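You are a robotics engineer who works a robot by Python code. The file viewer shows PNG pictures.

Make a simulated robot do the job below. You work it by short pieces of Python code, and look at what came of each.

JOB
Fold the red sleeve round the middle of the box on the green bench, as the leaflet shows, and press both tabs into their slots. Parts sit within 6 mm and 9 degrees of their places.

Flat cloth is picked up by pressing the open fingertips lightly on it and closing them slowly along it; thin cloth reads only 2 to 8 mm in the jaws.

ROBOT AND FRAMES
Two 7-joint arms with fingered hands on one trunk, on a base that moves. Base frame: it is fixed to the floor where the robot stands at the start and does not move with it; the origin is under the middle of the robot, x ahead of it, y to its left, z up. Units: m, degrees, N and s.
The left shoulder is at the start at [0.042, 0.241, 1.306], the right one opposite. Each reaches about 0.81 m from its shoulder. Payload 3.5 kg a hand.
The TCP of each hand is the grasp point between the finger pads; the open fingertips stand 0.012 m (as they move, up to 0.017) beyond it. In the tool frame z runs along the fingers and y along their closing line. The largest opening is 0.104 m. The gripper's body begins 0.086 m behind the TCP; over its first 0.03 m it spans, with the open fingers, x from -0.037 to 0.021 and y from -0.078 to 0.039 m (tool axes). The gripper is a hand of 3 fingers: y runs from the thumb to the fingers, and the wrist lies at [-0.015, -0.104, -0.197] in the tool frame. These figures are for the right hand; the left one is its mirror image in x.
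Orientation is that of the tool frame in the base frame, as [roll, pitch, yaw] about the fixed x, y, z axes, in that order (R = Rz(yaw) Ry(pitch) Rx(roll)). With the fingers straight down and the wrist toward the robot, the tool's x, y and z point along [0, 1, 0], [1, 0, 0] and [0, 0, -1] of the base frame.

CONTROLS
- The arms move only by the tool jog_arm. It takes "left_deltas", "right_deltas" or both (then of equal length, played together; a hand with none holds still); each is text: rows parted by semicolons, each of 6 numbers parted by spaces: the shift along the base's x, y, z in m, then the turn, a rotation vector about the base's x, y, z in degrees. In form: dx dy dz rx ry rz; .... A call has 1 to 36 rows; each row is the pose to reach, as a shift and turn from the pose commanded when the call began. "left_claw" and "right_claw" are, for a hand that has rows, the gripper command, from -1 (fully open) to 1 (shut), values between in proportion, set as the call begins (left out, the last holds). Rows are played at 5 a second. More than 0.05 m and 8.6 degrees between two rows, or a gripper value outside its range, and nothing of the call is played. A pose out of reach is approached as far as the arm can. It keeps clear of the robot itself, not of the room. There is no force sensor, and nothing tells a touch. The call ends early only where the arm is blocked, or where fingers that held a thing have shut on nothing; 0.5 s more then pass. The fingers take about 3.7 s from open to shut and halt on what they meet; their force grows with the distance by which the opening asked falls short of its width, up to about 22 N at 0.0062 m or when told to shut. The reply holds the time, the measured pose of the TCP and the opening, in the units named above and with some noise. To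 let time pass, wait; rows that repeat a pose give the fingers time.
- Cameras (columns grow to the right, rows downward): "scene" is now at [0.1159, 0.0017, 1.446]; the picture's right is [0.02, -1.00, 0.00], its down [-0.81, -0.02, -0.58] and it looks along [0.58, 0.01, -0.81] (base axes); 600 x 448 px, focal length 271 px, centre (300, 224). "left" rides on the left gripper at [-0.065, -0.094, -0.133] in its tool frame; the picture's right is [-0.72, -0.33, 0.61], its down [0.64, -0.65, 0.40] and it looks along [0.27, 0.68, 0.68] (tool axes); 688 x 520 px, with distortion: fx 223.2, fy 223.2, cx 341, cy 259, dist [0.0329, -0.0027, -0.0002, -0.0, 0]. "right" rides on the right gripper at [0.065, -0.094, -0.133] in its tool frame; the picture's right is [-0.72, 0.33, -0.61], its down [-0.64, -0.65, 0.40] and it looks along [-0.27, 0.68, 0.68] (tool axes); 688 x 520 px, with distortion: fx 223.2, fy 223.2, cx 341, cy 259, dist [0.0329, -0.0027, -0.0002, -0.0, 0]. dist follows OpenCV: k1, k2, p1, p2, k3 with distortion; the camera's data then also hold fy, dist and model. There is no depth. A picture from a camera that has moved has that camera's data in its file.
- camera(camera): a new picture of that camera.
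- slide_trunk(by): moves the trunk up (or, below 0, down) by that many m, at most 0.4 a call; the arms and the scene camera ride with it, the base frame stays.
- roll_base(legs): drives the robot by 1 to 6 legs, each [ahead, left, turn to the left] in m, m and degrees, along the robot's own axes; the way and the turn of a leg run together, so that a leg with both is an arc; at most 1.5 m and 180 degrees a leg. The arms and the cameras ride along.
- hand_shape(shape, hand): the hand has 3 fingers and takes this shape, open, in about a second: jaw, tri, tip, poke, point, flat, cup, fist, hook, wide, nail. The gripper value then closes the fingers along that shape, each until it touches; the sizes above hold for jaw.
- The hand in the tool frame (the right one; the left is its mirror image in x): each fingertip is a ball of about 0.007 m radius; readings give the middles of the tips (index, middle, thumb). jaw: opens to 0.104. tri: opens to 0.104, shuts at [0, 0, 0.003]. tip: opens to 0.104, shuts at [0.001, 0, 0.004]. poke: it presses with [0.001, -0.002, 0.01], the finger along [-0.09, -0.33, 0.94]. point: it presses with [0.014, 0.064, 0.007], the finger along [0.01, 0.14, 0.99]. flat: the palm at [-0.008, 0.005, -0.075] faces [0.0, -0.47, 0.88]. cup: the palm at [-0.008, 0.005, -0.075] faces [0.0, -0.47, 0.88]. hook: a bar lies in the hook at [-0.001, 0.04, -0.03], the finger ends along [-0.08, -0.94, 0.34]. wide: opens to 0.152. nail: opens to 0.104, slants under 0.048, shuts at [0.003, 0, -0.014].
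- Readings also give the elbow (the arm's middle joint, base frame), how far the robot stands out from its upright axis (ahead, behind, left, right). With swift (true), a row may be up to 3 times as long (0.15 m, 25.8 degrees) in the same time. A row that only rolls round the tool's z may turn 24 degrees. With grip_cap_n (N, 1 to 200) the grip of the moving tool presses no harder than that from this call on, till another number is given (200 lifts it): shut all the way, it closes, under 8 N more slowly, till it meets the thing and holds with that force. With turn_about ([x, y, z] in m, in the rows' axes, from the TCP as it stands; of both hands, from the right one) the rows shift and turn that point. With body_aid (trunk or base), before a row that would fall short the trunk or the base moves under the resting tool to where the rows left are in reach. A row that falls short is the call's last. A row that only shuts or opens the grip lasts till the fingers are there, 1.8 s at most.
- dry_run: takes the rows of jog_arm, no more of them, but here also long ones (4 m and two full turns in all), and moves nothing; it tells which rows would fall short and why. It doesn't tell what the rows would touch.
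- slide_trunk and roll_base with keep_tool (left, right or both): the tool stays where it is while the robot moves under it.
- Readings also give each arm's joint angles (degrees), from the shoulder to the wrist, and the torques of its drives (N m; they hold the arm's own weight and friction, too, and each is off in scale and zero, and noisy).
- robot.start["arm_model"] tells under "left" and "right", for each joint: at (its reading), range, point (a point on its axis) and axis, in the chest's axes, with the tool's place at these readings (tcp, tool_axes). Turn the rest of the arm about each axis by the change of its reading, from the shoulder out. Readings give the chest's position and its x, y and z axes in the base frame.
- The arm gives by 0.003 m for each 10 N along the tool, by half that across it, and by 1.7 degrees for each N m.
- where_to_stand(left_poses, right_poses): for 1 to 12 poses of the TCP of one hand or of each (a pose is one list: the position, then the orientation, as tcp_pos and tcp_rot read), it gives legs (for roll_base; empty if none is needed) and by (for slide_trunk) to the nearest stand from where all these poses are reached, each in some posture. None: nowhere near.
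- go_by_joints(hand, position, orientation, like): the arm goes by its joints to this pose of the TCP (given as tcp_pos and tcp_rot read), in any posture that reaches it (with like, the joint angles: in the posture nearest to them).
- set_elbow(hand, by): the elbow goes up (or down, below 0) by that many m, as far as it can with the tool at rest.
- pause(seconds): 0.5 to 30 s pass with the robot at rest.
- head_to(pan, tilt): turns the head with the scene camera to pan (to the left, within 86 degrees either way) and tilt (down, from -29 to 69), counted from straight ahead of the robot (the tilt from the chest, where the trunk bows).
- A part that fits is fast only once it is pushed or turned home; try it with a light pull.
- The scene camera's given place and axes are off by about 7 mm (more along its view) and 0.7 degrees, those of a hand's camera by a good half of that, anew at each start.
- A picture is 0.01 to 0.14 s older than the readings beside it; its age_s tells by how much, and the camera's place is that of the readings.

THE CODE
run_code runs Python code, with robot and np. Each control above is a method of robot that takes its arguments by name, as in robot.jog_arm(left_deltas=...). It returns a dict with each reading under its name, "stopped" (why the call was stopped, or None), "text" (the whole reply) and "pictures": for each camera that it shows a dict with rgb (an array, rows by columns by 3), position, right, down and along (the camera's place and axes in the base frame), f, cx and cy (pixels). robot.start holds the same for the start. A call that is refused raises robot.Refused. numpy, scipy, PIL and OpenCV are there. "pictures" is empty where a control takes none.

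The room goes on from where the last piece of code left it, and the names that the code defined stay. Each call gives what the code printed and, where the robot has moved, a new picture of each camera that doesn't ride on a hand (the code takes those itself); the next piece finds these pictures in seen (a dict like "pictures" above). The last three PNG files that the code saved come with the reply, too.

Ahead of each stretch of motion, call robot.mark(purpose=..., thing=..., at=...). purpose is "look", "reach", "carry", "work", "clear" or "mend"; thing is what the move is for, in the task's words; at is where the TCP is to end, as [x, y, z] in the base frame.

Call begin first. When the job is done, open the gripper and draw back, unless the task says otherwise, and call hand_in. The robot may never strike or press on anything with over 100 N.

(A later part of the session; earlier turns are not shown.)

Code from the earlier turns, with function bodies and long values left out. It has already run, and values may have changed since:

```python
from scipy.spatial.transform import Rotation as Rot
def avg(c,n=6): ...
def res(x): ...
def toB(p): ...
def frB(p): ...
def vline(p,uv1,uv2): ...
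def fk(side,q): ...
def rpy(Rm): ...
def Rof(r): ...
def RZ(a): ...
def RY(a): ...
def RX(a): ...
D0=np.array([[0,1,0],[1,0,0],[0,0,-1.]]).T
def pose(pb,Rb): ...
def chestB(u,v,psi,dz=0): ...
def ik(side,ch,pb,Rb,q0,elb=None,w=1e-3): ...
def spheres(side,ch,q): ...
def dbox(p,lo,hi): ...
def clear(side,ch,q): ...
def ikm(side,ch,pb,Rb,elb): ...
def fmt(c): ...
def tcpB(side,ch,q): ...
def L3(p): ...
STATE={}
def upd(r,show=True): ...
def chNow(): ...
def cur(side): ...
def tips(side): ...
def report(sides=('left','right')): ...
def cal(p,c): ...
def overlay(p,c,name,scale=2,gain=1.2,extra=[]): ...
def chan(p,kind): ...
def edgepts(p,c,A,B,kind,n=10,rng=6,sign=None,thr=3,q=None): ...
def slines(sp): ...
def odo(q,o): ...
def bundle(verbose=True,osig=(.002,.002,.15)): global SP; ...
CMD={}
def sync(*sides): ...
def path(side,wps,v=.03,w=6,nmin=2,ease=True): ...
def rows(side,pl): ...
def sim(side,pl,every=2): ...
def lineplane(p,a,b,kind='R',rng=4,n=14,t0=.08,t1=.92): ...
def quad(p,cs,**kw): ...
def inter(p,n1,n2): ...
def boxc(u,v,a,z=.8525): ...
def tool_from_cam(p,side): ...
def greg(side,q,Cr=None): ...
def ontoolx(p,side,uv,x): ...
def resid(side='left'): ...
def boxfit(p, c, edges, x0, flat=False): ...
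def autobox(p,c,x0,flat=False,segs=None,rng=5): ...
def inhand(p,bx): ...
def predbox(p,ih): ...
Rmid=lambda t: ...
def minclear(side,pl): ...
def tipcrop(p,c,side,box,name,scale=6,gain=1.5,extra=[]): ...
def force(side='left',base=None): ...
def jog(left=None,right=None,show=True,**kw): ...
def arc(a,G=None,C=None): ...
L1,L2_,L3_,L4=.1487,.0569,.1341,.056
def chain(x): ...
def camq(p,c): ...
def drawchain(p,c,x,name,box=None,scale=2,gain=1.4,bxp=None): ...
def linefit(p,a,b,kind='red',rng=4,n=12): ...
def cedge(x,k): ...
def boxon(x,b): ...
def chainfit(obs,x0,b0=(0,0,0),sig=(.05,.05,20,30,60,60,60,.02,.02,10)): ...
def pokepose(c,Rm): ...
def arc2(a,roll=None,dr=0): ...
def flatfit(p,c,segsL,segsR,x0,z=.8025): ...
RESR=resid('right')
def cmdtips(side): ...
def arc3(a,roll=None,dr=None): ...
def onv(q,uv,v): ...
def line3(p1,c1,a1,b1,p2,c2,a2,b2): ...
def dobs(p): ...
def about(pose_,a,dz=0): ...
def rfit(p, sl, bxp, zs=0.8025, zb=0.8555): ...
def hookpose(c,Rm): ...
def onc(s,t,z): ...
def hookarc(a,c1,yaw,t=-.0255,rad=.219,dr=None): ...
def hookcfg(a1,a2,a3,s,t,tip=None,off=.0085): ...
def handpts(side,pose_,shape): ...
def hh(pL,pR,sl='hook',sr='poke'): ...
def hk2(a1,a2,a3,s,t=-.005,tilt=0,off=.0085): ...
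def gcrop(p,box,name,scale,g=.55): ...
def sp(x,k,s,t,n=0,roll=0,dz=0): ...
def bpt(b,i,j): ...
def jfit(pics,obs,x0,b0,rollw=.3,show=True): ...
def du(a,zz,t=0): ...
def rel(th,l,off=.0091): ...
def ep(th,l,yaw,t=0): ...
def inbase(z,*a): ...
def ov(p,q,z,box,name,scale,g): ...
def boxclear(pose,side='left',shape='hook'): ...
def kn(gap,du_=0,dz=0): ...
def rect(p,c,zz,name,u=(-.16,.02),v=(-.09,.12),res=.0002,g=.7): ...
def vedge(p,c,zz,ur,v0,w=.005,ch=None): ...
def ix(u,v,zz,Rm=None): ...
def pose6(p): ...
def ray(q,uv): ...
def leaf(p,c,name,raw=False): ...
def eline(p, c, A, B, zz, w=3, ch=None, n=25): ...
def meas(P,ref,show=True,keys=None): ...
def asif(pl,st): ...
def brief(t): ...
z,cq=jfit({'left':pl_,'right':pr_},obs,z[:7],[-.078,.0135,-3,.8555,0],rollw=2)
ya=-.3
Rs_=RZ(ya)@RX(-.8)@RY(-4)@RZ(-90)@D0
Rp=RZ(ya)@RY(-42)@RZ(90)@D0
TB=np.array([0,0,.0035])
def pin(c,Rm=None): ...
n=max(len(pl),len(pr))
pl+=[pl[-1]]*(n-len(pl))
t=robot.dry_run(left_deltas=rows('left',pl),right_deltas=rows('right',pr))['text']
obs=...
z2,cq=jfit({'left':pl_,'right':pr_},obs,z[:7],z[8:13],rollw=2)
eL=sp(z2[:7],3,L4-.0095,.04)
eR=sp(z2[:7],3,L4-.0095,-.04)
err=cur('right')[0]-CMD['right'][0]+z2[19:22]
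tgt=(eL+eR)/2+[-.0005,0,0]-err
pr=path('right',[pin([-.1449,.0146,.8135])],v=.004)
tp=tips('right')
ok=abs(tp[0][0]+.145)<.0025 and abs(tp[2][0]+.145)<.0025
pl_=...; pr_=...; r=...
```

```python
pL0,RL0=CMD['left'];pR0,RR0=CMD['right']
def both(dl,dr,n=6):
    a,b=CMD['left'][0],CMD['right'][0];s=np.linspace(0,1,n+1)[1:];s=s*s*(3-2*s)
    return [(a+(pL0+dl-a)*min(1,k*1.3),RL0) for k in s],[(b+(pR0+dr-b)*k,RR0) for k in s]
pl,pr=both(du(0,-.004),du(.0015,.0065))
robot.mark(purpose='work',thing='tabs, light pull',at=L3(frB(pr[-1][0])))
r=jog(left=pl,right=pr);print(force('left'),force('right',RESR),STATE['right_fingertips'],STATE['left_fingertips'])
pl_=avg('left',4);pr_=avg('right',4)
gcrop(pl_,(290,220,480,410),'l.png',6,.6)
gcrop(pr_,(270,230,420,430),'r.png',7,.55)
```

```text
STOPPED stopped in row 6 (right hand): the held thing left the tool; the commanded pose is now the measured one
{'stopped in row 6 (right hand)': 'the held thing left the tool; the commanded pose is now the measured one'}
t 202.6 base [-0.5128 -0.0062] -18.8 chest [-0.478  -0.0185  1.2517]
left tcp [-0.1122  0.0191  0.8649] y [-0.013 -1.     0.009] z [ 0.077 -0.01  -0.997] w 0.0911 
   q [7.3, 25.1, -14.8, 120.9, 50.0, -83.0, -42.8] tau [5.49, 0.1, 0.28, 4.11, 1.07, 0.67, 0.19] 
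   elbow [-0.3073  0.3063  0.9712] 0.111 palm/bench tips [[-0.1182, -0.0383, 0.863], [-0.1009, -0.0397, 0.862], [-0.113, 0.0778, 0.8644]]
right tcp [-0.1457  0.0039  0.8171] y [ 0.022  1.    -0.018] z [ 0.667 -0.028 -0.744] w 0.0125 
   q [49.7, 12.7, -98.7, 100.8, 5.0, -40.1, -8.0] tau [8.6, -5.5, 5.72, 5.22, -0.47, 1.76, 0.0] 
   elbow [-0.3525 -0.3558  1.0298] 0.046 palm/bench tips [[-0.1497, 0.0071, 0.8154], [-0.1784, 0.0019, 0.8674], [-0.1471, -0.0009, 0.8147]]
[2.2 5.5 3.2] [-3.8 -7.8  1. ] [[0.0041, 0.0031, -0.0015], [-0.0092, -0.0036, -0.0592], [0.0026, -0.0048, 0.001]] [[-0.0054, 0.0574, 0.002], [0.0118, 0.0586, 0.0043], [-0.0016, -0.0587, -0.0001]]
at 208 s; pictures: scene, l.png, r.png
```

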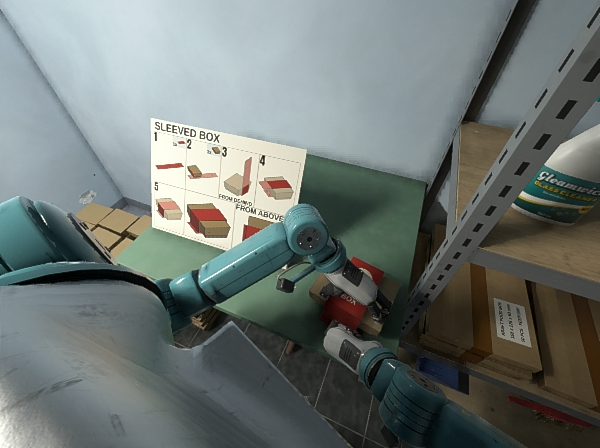

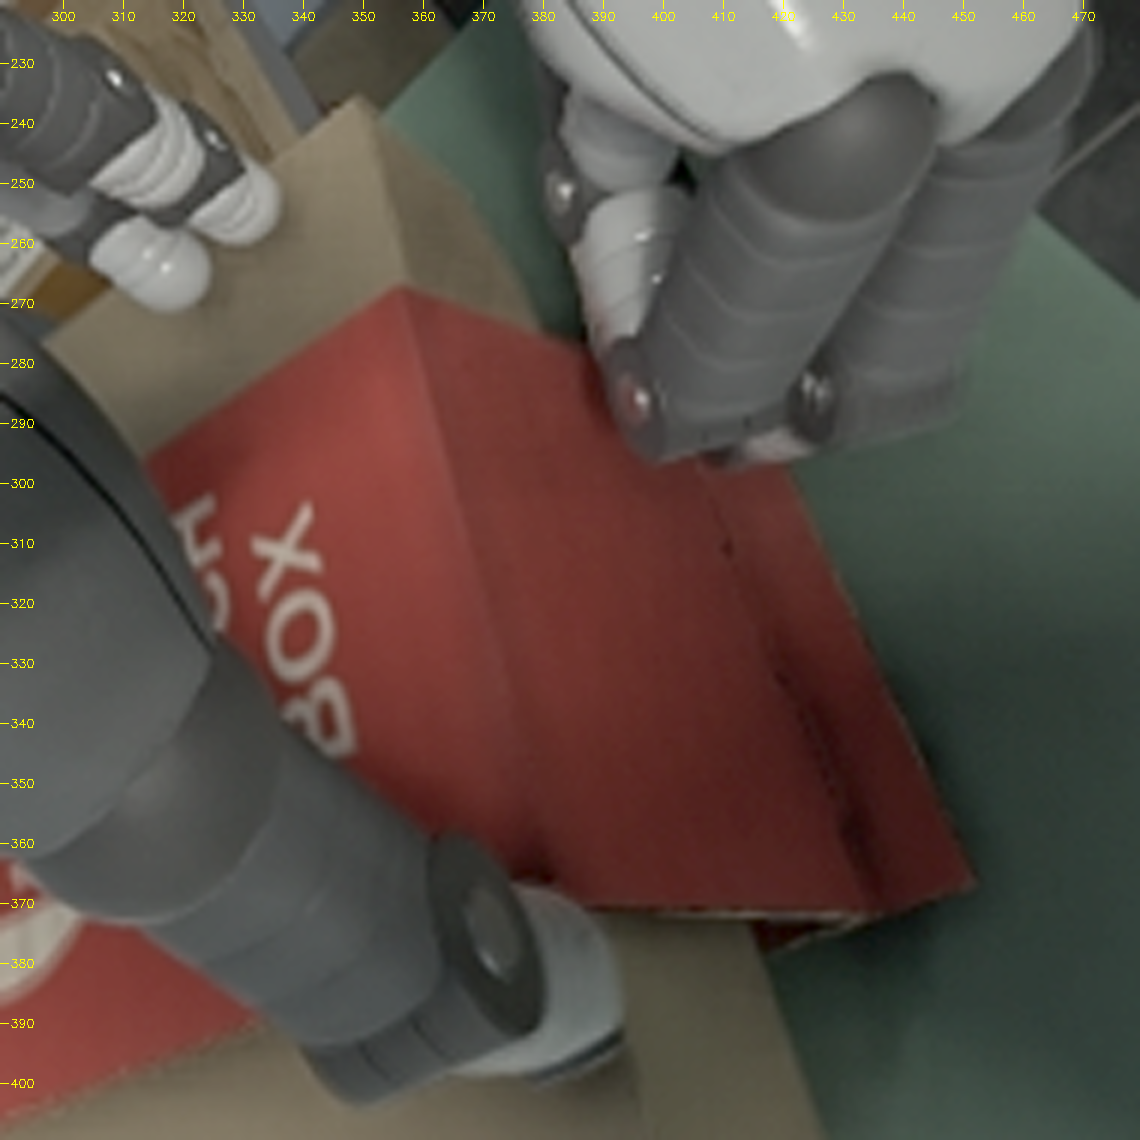

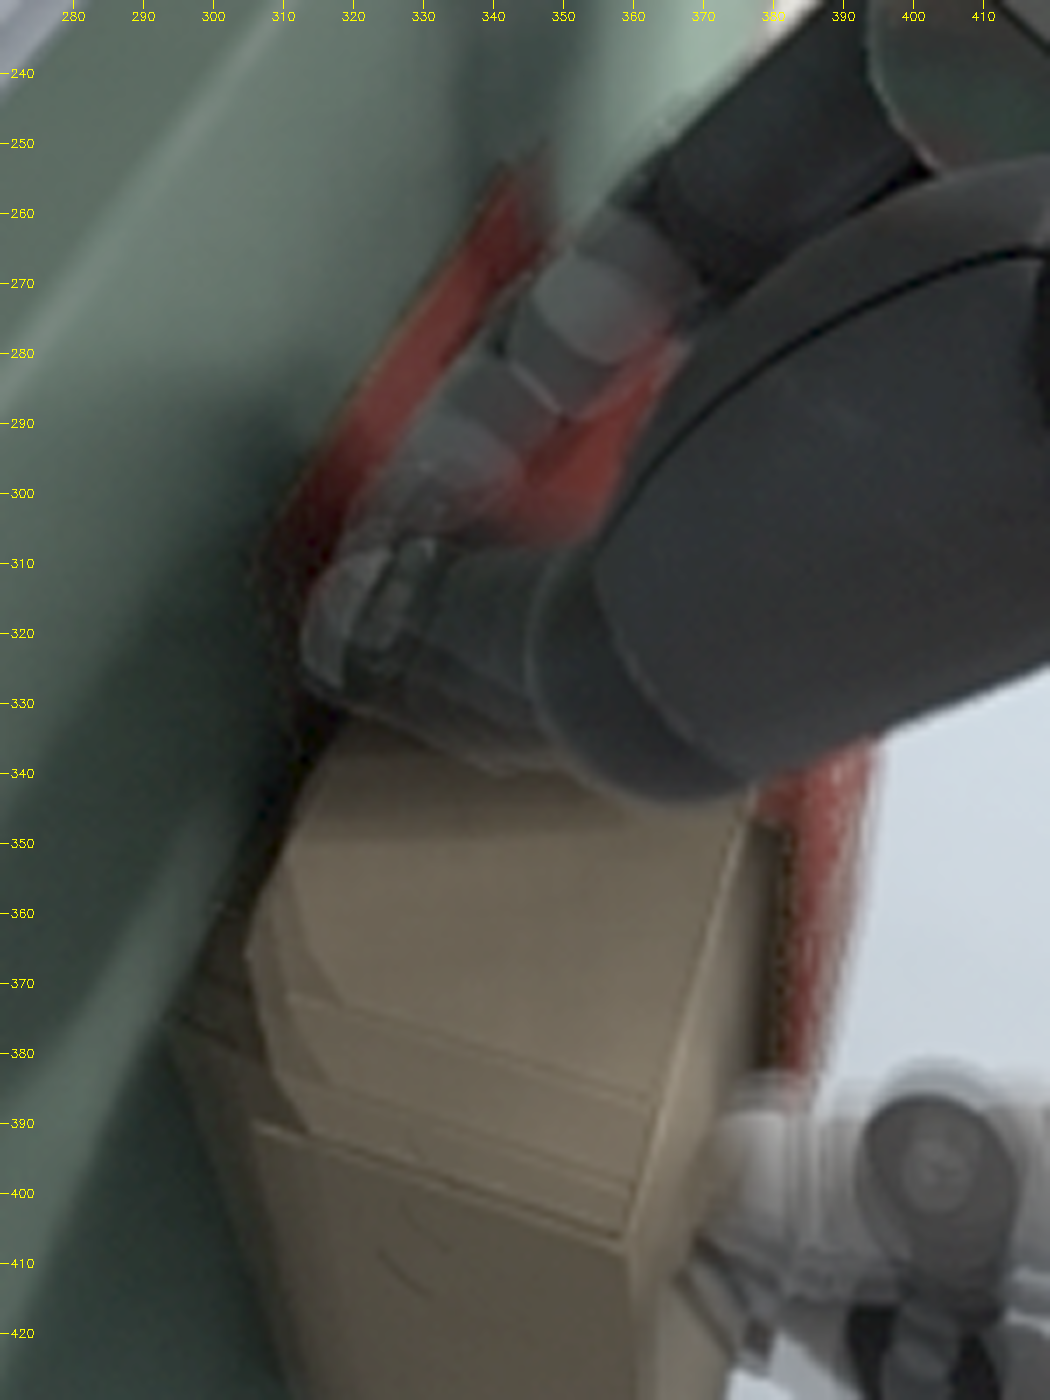

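```python
r=robot.camera(camera='scene');upd(r);print(force('left'),force('right',RESR),STATE['right_fingertips'])
pl_=avg('left',6);pr_=avg('right',6);ps_=avg('scene',6)
gcrop(pl_,(200,200,520,520),'l.png',4,.6)
gcrop(pr_,(270,220,440,440),'r.png',6,.55)
gcrop(ps_,(270,230,430,380),'s.png',8,.7)
```

```text
t 202.6 base [-0.5128 -0.0062] -18.8 chest [-0.478  -0.0185  1.2517]
left tcp [-0.1122  0.0191  0.8649] y [-0.013 -1.     0.009] z [ 0.077 -0.01  -0.997] w 0.0911 
   q [7.3, 25.1, -14.8, 120.9, 50.0, -83.0, -42.8] tau [5.49, 0.1, 0.28, 4.11, 1.07, 0.67, 0.19] 
   elbow [-0.3073  0.3063  0.9712] 0.111 palm/bench tips [[-0.1182, -0.0383, 0.863], [-0.1009, -0.0397, 0.862], [-0.113, 0.0778, 0.8644]]
right tcp [-0.1457  0.0039  0.8171] y [ 0.022  1.    -0.018] z [ 0.667 -0.028 -0.744] w 0.0125 
   q [49.7, 12.7, -98.7, 100.8, 5.0, -40.1, -8.0] tau [8.6, -5.5, 5.72, 5.22, -0.47, 1.76, 0.0] 
   elbow [-0.3525 -0.3558  1.0298] 0.046 palm/bench tips [[-0.1497, 0.0071, 0.8154], [-0.1784, 0.0019, 0.8674], [-0.1471, -0.0009, 0.8147]]
[2.2 5.5 3.2] [-3.8 -7.8  1. ] [[0.0041, 0.0031, -0.0015], [-0.0092, -0.0036, -0.0592], [0.0026, -0.0048, 0.001]]
at 220 s; pictures: l.png, r.png, s.png
```

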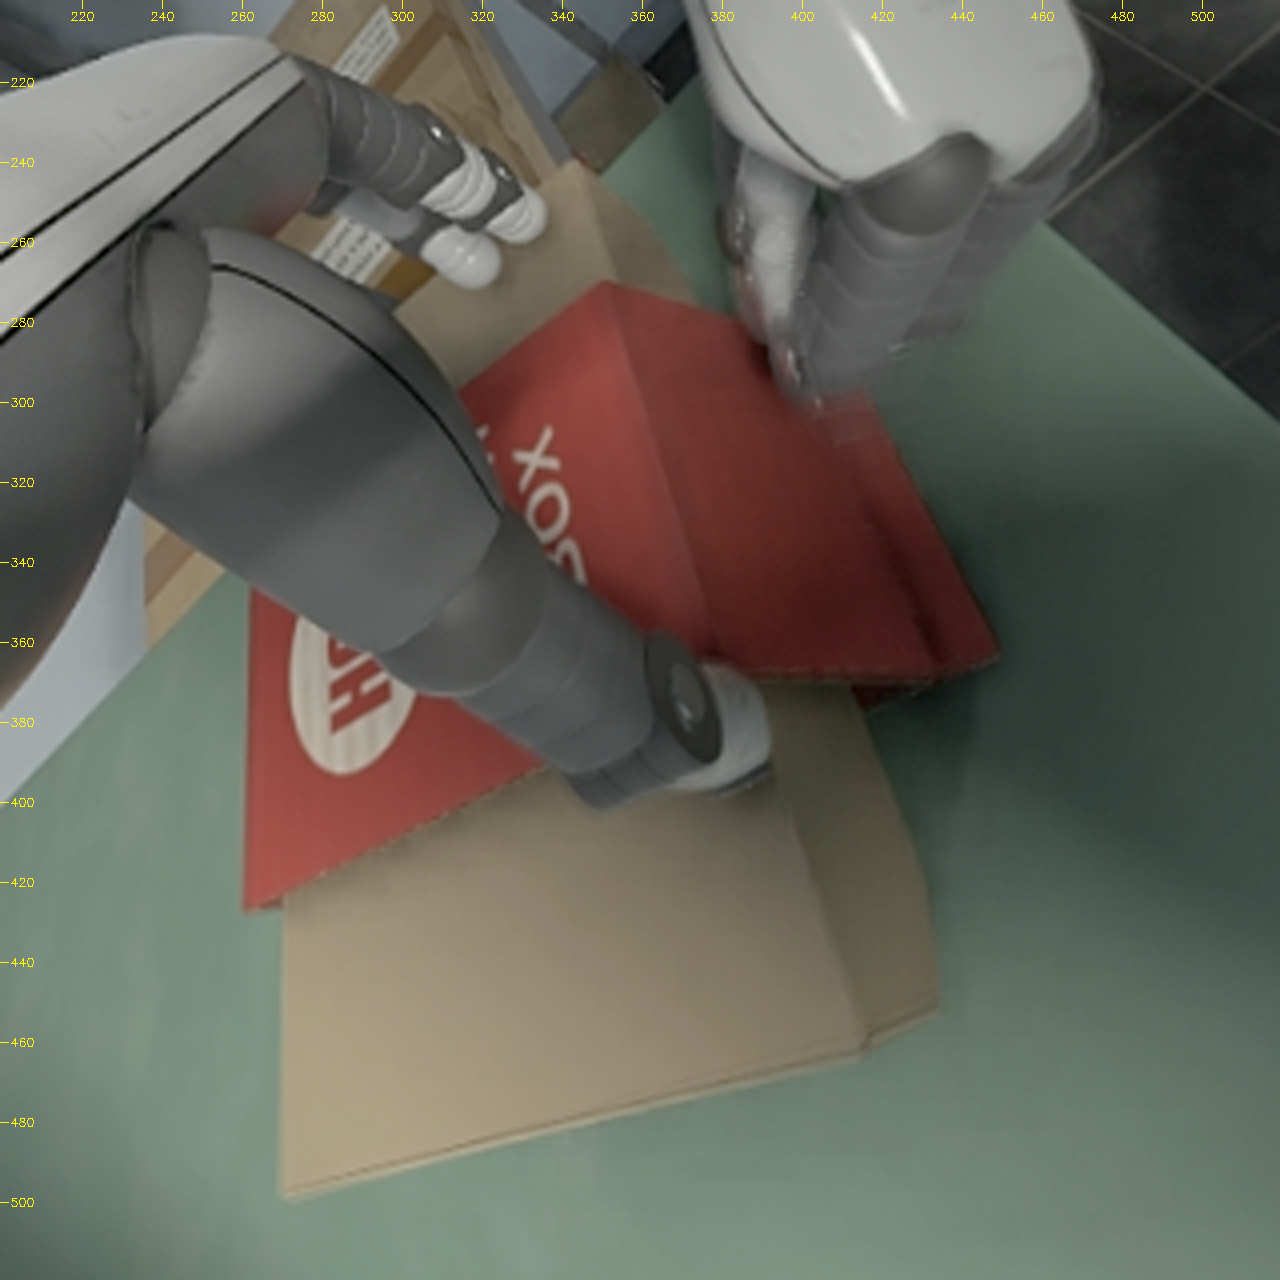

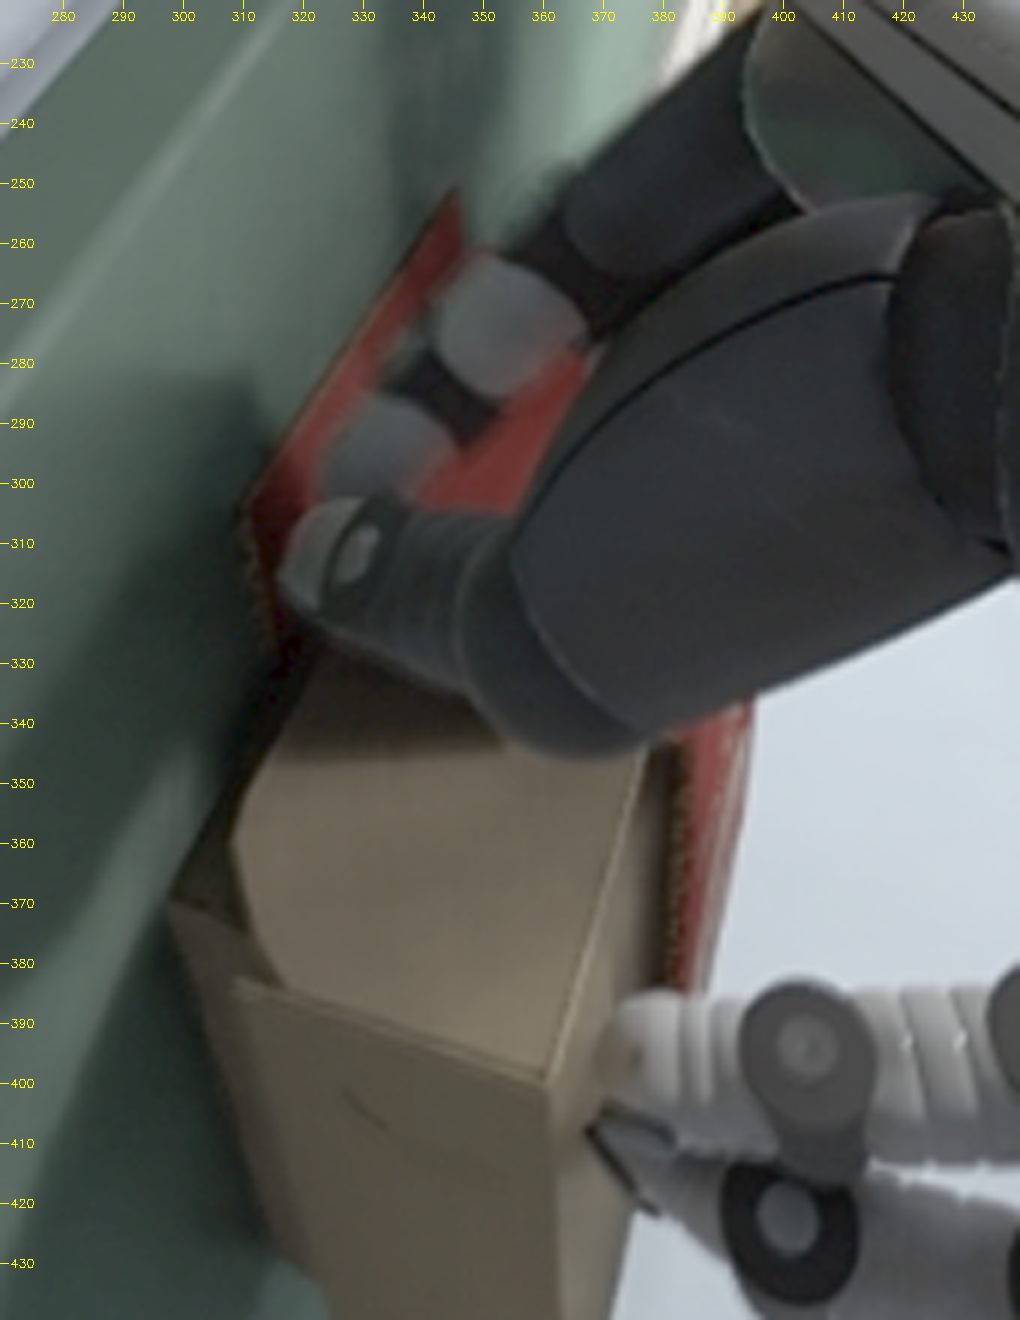

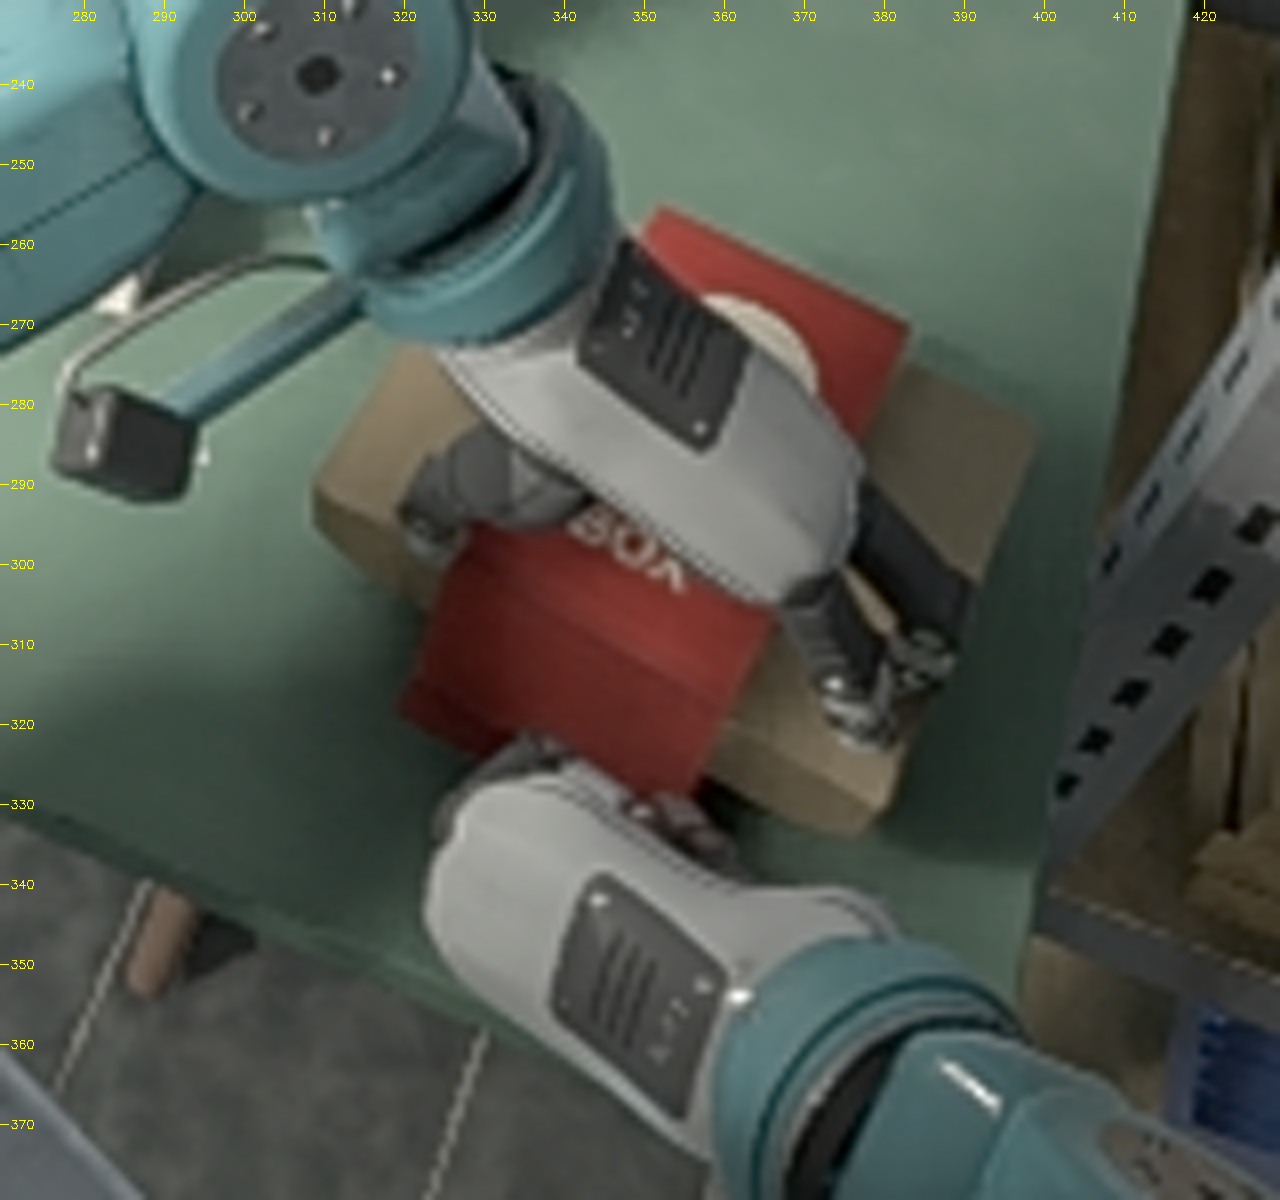

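```python
pR,RR_=CMD['right'];p0,R0=CMD['left']
pr=path('right',[(pR+[-.013,.012,.010],None)],v=.005)
pl=[(p0+[0,0,.004*min(1,(i+1)/3)],R0) for i in range(len(pr))]
robot.mark(purpose='mend',thing='front panel of the red sleeve',at=L3(frB(pr[-1][0])))
r=jog(left=pl,right=pr,right_claw=-1);print(force('left'),force('right',RESR))
```

```text
t 222.4 base [-0.5129 -0.0063] -18.8 chest [-0.4781 -0.0186  1.2518]
left tcp [-0.1145  0.0158  0.8659] y [-0.007 -1.     0.016] z [ 0.075 -0.016 -0.997] w 0.1007 
   q [7.4, 24.9, -14.9, 121.3, 49.9, -83.2, -42.2] tau [6.39, 2.85, 2.25, 4.52, 0.33, 0.44, -0.04] 
   elbow [-0.3074  0.3056  0.9738] 0.114 palm/bench tips [[-0.1201, -0.0416, 0.8644], [-0.1042, -0.0438, 0.8635], [-0.1139, 0.0759, 0.8629]]
right tcp [-0.1603  0.0204  0.8263] y [ 0.015  1.    -0.01 ] z [ 0.669 -0.018 -0.743] w 0.0928 
   q [48.5, 11.4, -98.6, 103.6, 3.8, -43.7, -7.7] tau [8.17, -2.5, 4.77, 3.76, -0.2, 0.59, 0.02] 
   elbow [-0.3539 -0.3463  1.0249] 0.058 palm/bench tips [[-0.1586, 0.0782, 0.8236], [-0.1849, 0.0172, 0.8668], [-0.1612, -0.039, 0.8257]]
[ 0.3 -0.6 -0.7] [-1.8 -2.   1.8]
at 223 s; pictures: scene
```

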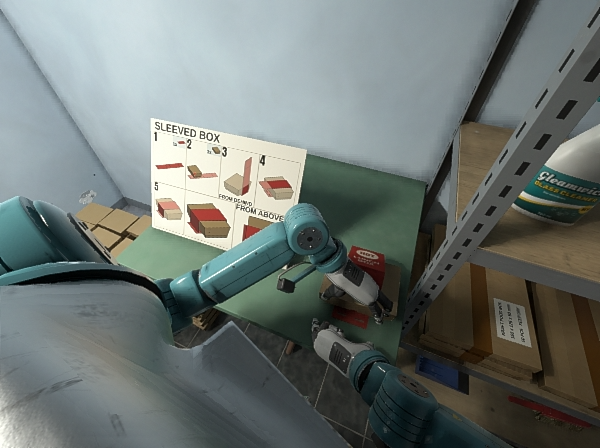

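```python
pl_=avg('left',8);pr_=avg('right',8);ps_=avg('scene',6)
gcrop(pl_,(220,200,520,520),'l.png',4,.6)
gcrop(pr_,(260,220,440,440),'r.png',6,.55)
gcrop(ps_,(270,230,430,380),'s.png',8,.7)
print(cmdtips('left'),cmdtips('right'))
```

```text
(array([[-0.1205, -0.0415,  0.866 ],
       [-0.1041, -0.0431,  0.865 ],
       [-0.1139,  0.076 ,  0.865 ]]), 'every row is in reach\nleft fingertips at the last pose, as now bent (base frame)') (array([[-0.1581,  0.0768,  0.825 ],
       [-0.184 ,  0.016 ,  0.869 ],
       [-0.1607, -0.0411,  0.827 ]]), 'every row is in reach\nright fingertips at the last pose, as now bent (base frame')
at 239 s; pictures: scene, l.png, r.png, s.png
```

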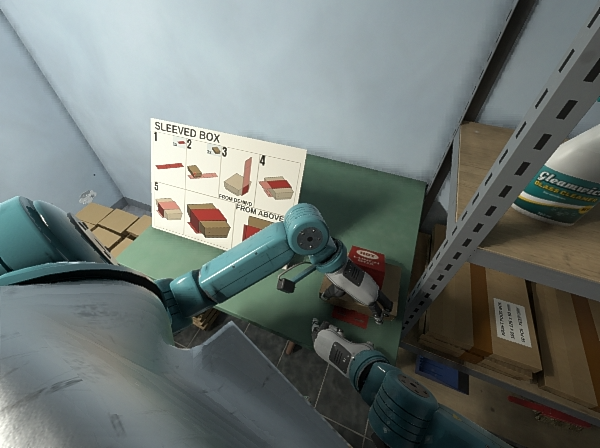

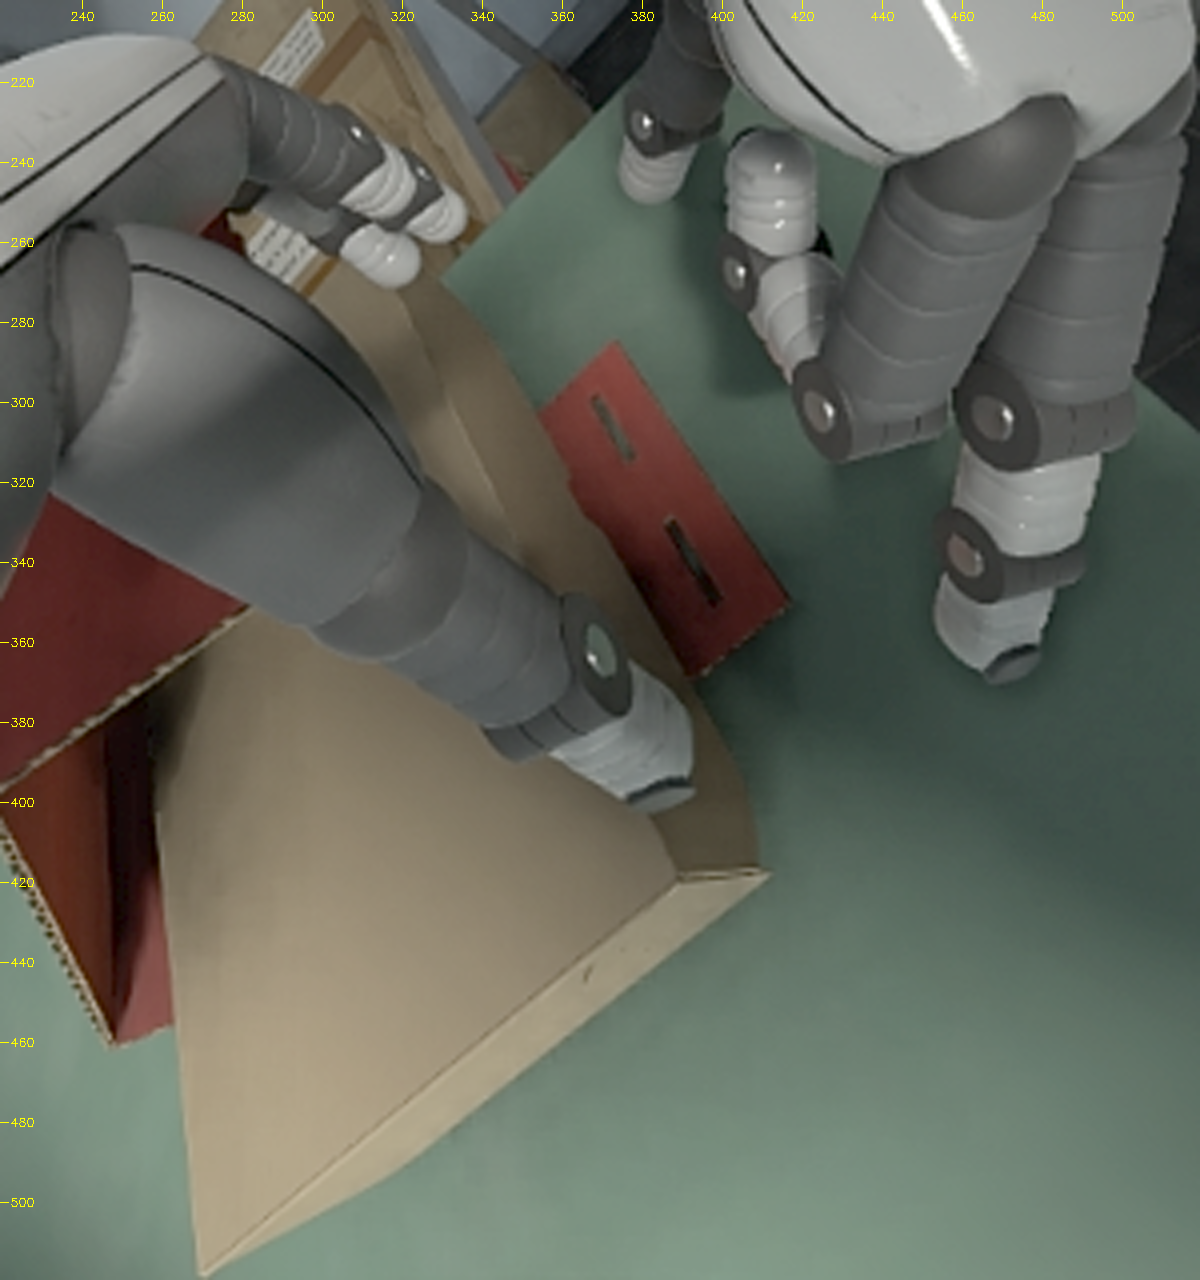

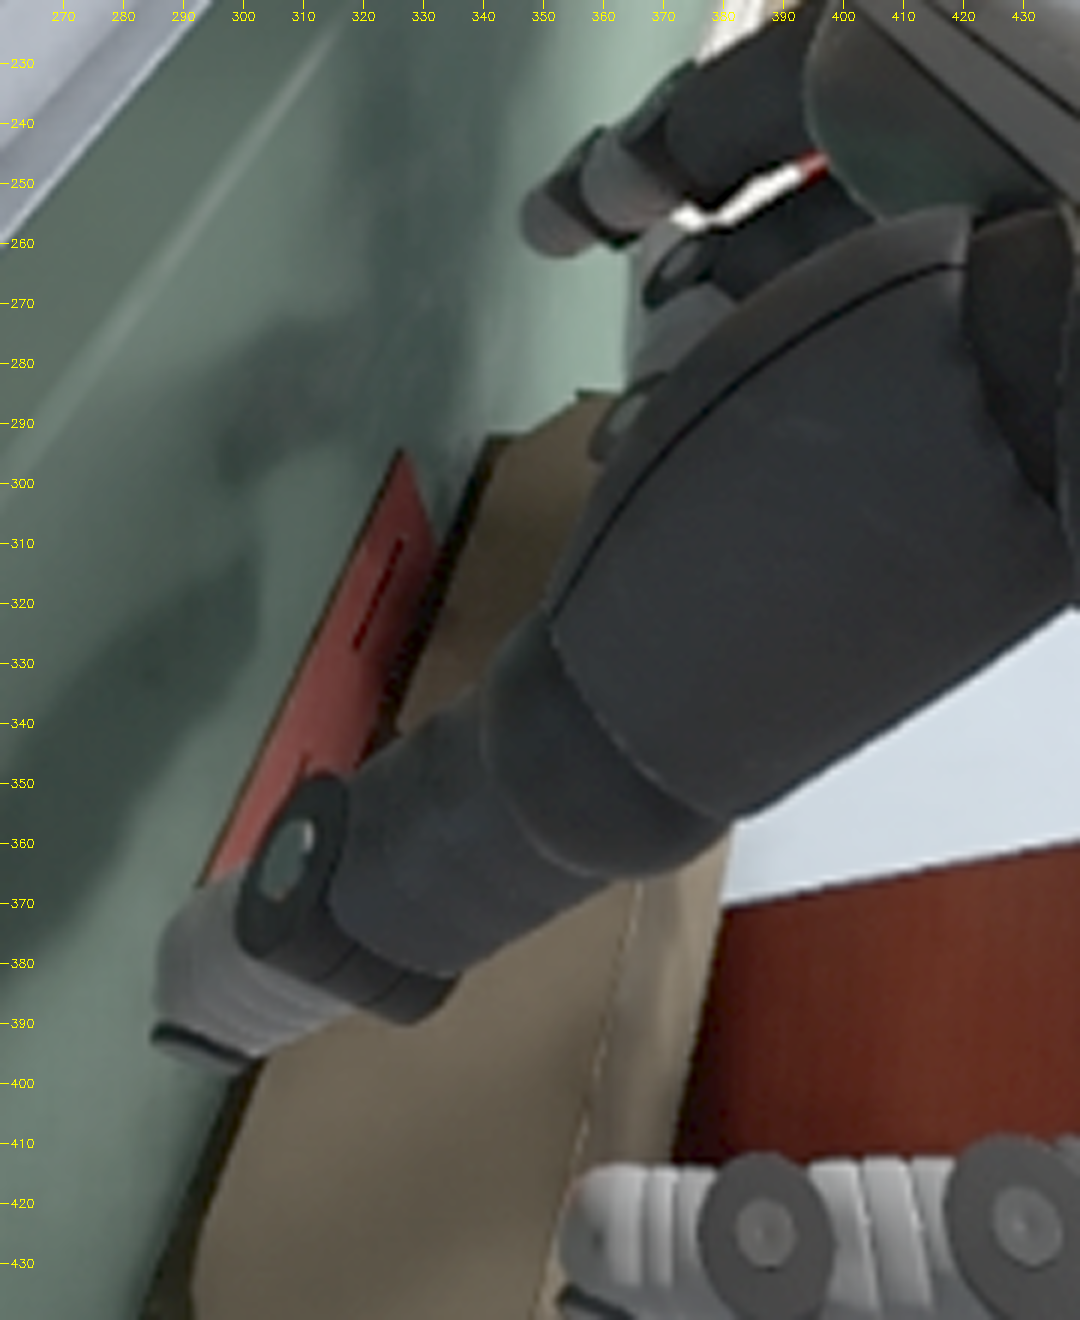

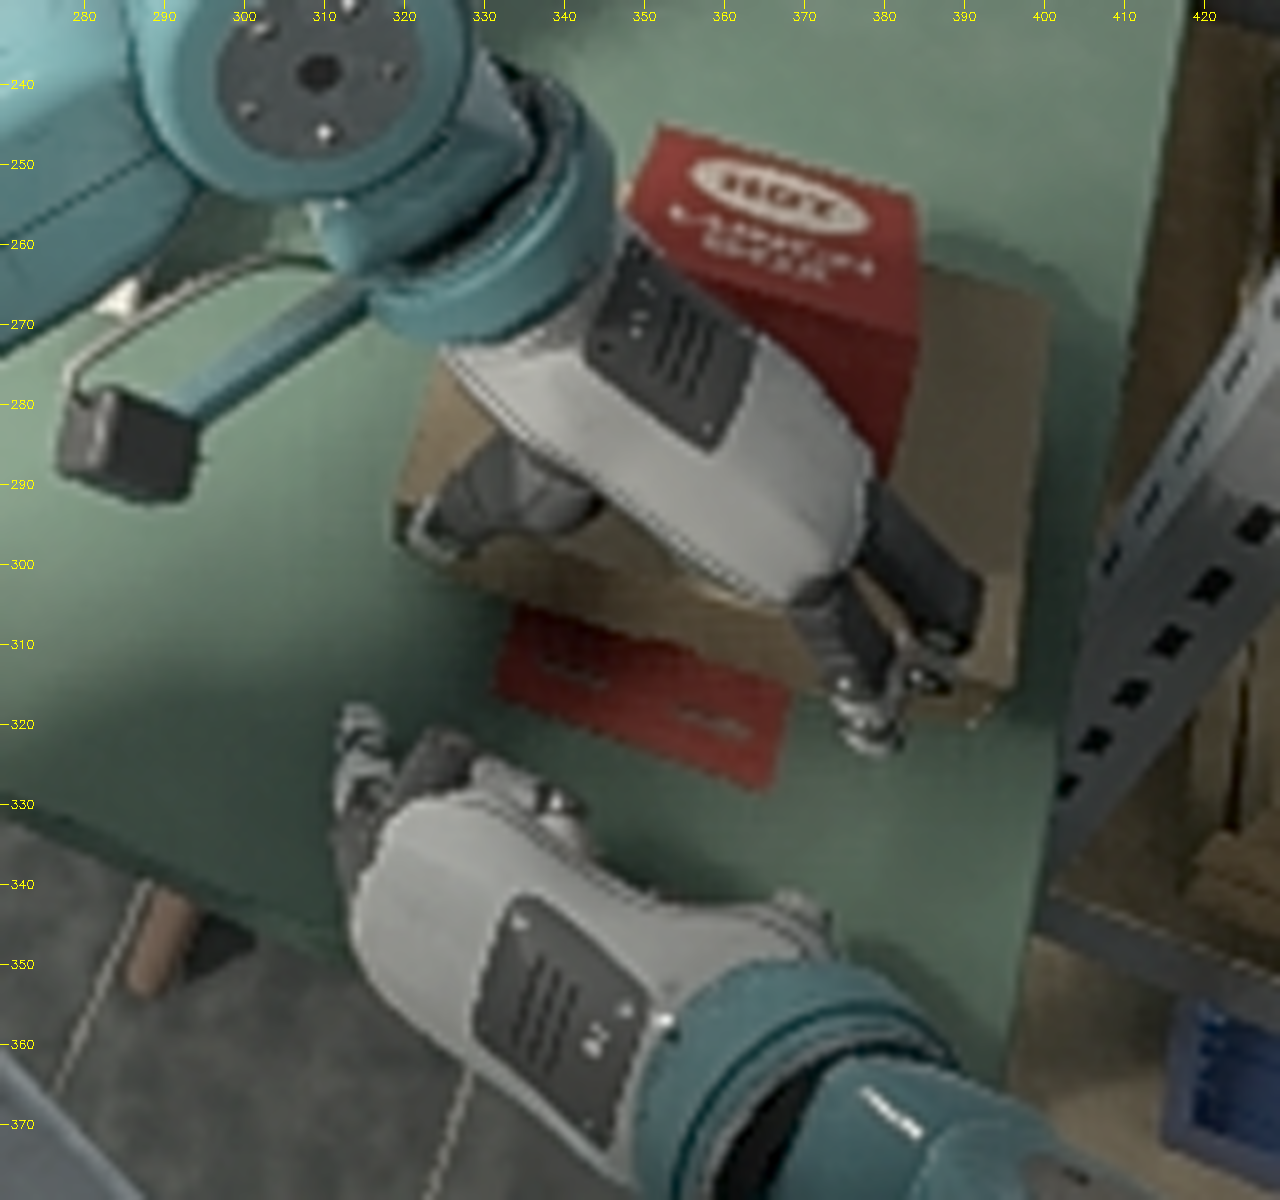

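```python
gcrop(pl_,(0,130,460,520),'l.png',3,.6)
gcrop(pr_,(250,230,600,520),'r.png',4,.55)
gcrop(pl_,(340,270,430,430),'a.png',9,.6)
r=upd(robot.pause(seconds=.5))
```

```text
t 241.1 base [-0.5129 -0.0063] -18.8 chest [-0.4781 -0.0186  1.2518]
left tcp [-0.1145  0.0158  0.8659] y [-0.007 -1.     0.016] z [ 0.075 -0.016 -0.997] w 0.1007 
   q [7.4, 24.9, -14.9, 121.3, 49.9, -83.2, -42.2] tau [6.17, 2.8, 2.4, 4.36, 0.37, 0.49, 0.0] 
   elbow [-0.3074  0.3056  0.9738] 0.114 palm/bench tips [[-0.1201, -0.0416, 0.8644], [-0.1042, -0.0438, 0.8635], [-0.1139, 0.0759, 0.8629]]
right tcp [-0.1599  0.02    0.826 ] y [ 0.015  1.    -0.01 ] z [ 0.669 -0.018 -0.743] w 0.0926 
   q [48.6, 11.5, -98.6, 103.5, 3.8, -43.7, -7.7] tau [7.54, -2.89, 4.74, 4.01, -0.32, 0.51, 0.05] 
   elbow [-0.3539 -0.3463  1.0249] 0.057 palm/bench tips [[-0.1583, 0.0777, 0.8233], [-0.1845, 0.0168, 0.8665], [-0.1608, -0.0394, 0.8254]]
at 241 s; pictures: scene, l.png, r.png, a.png
```

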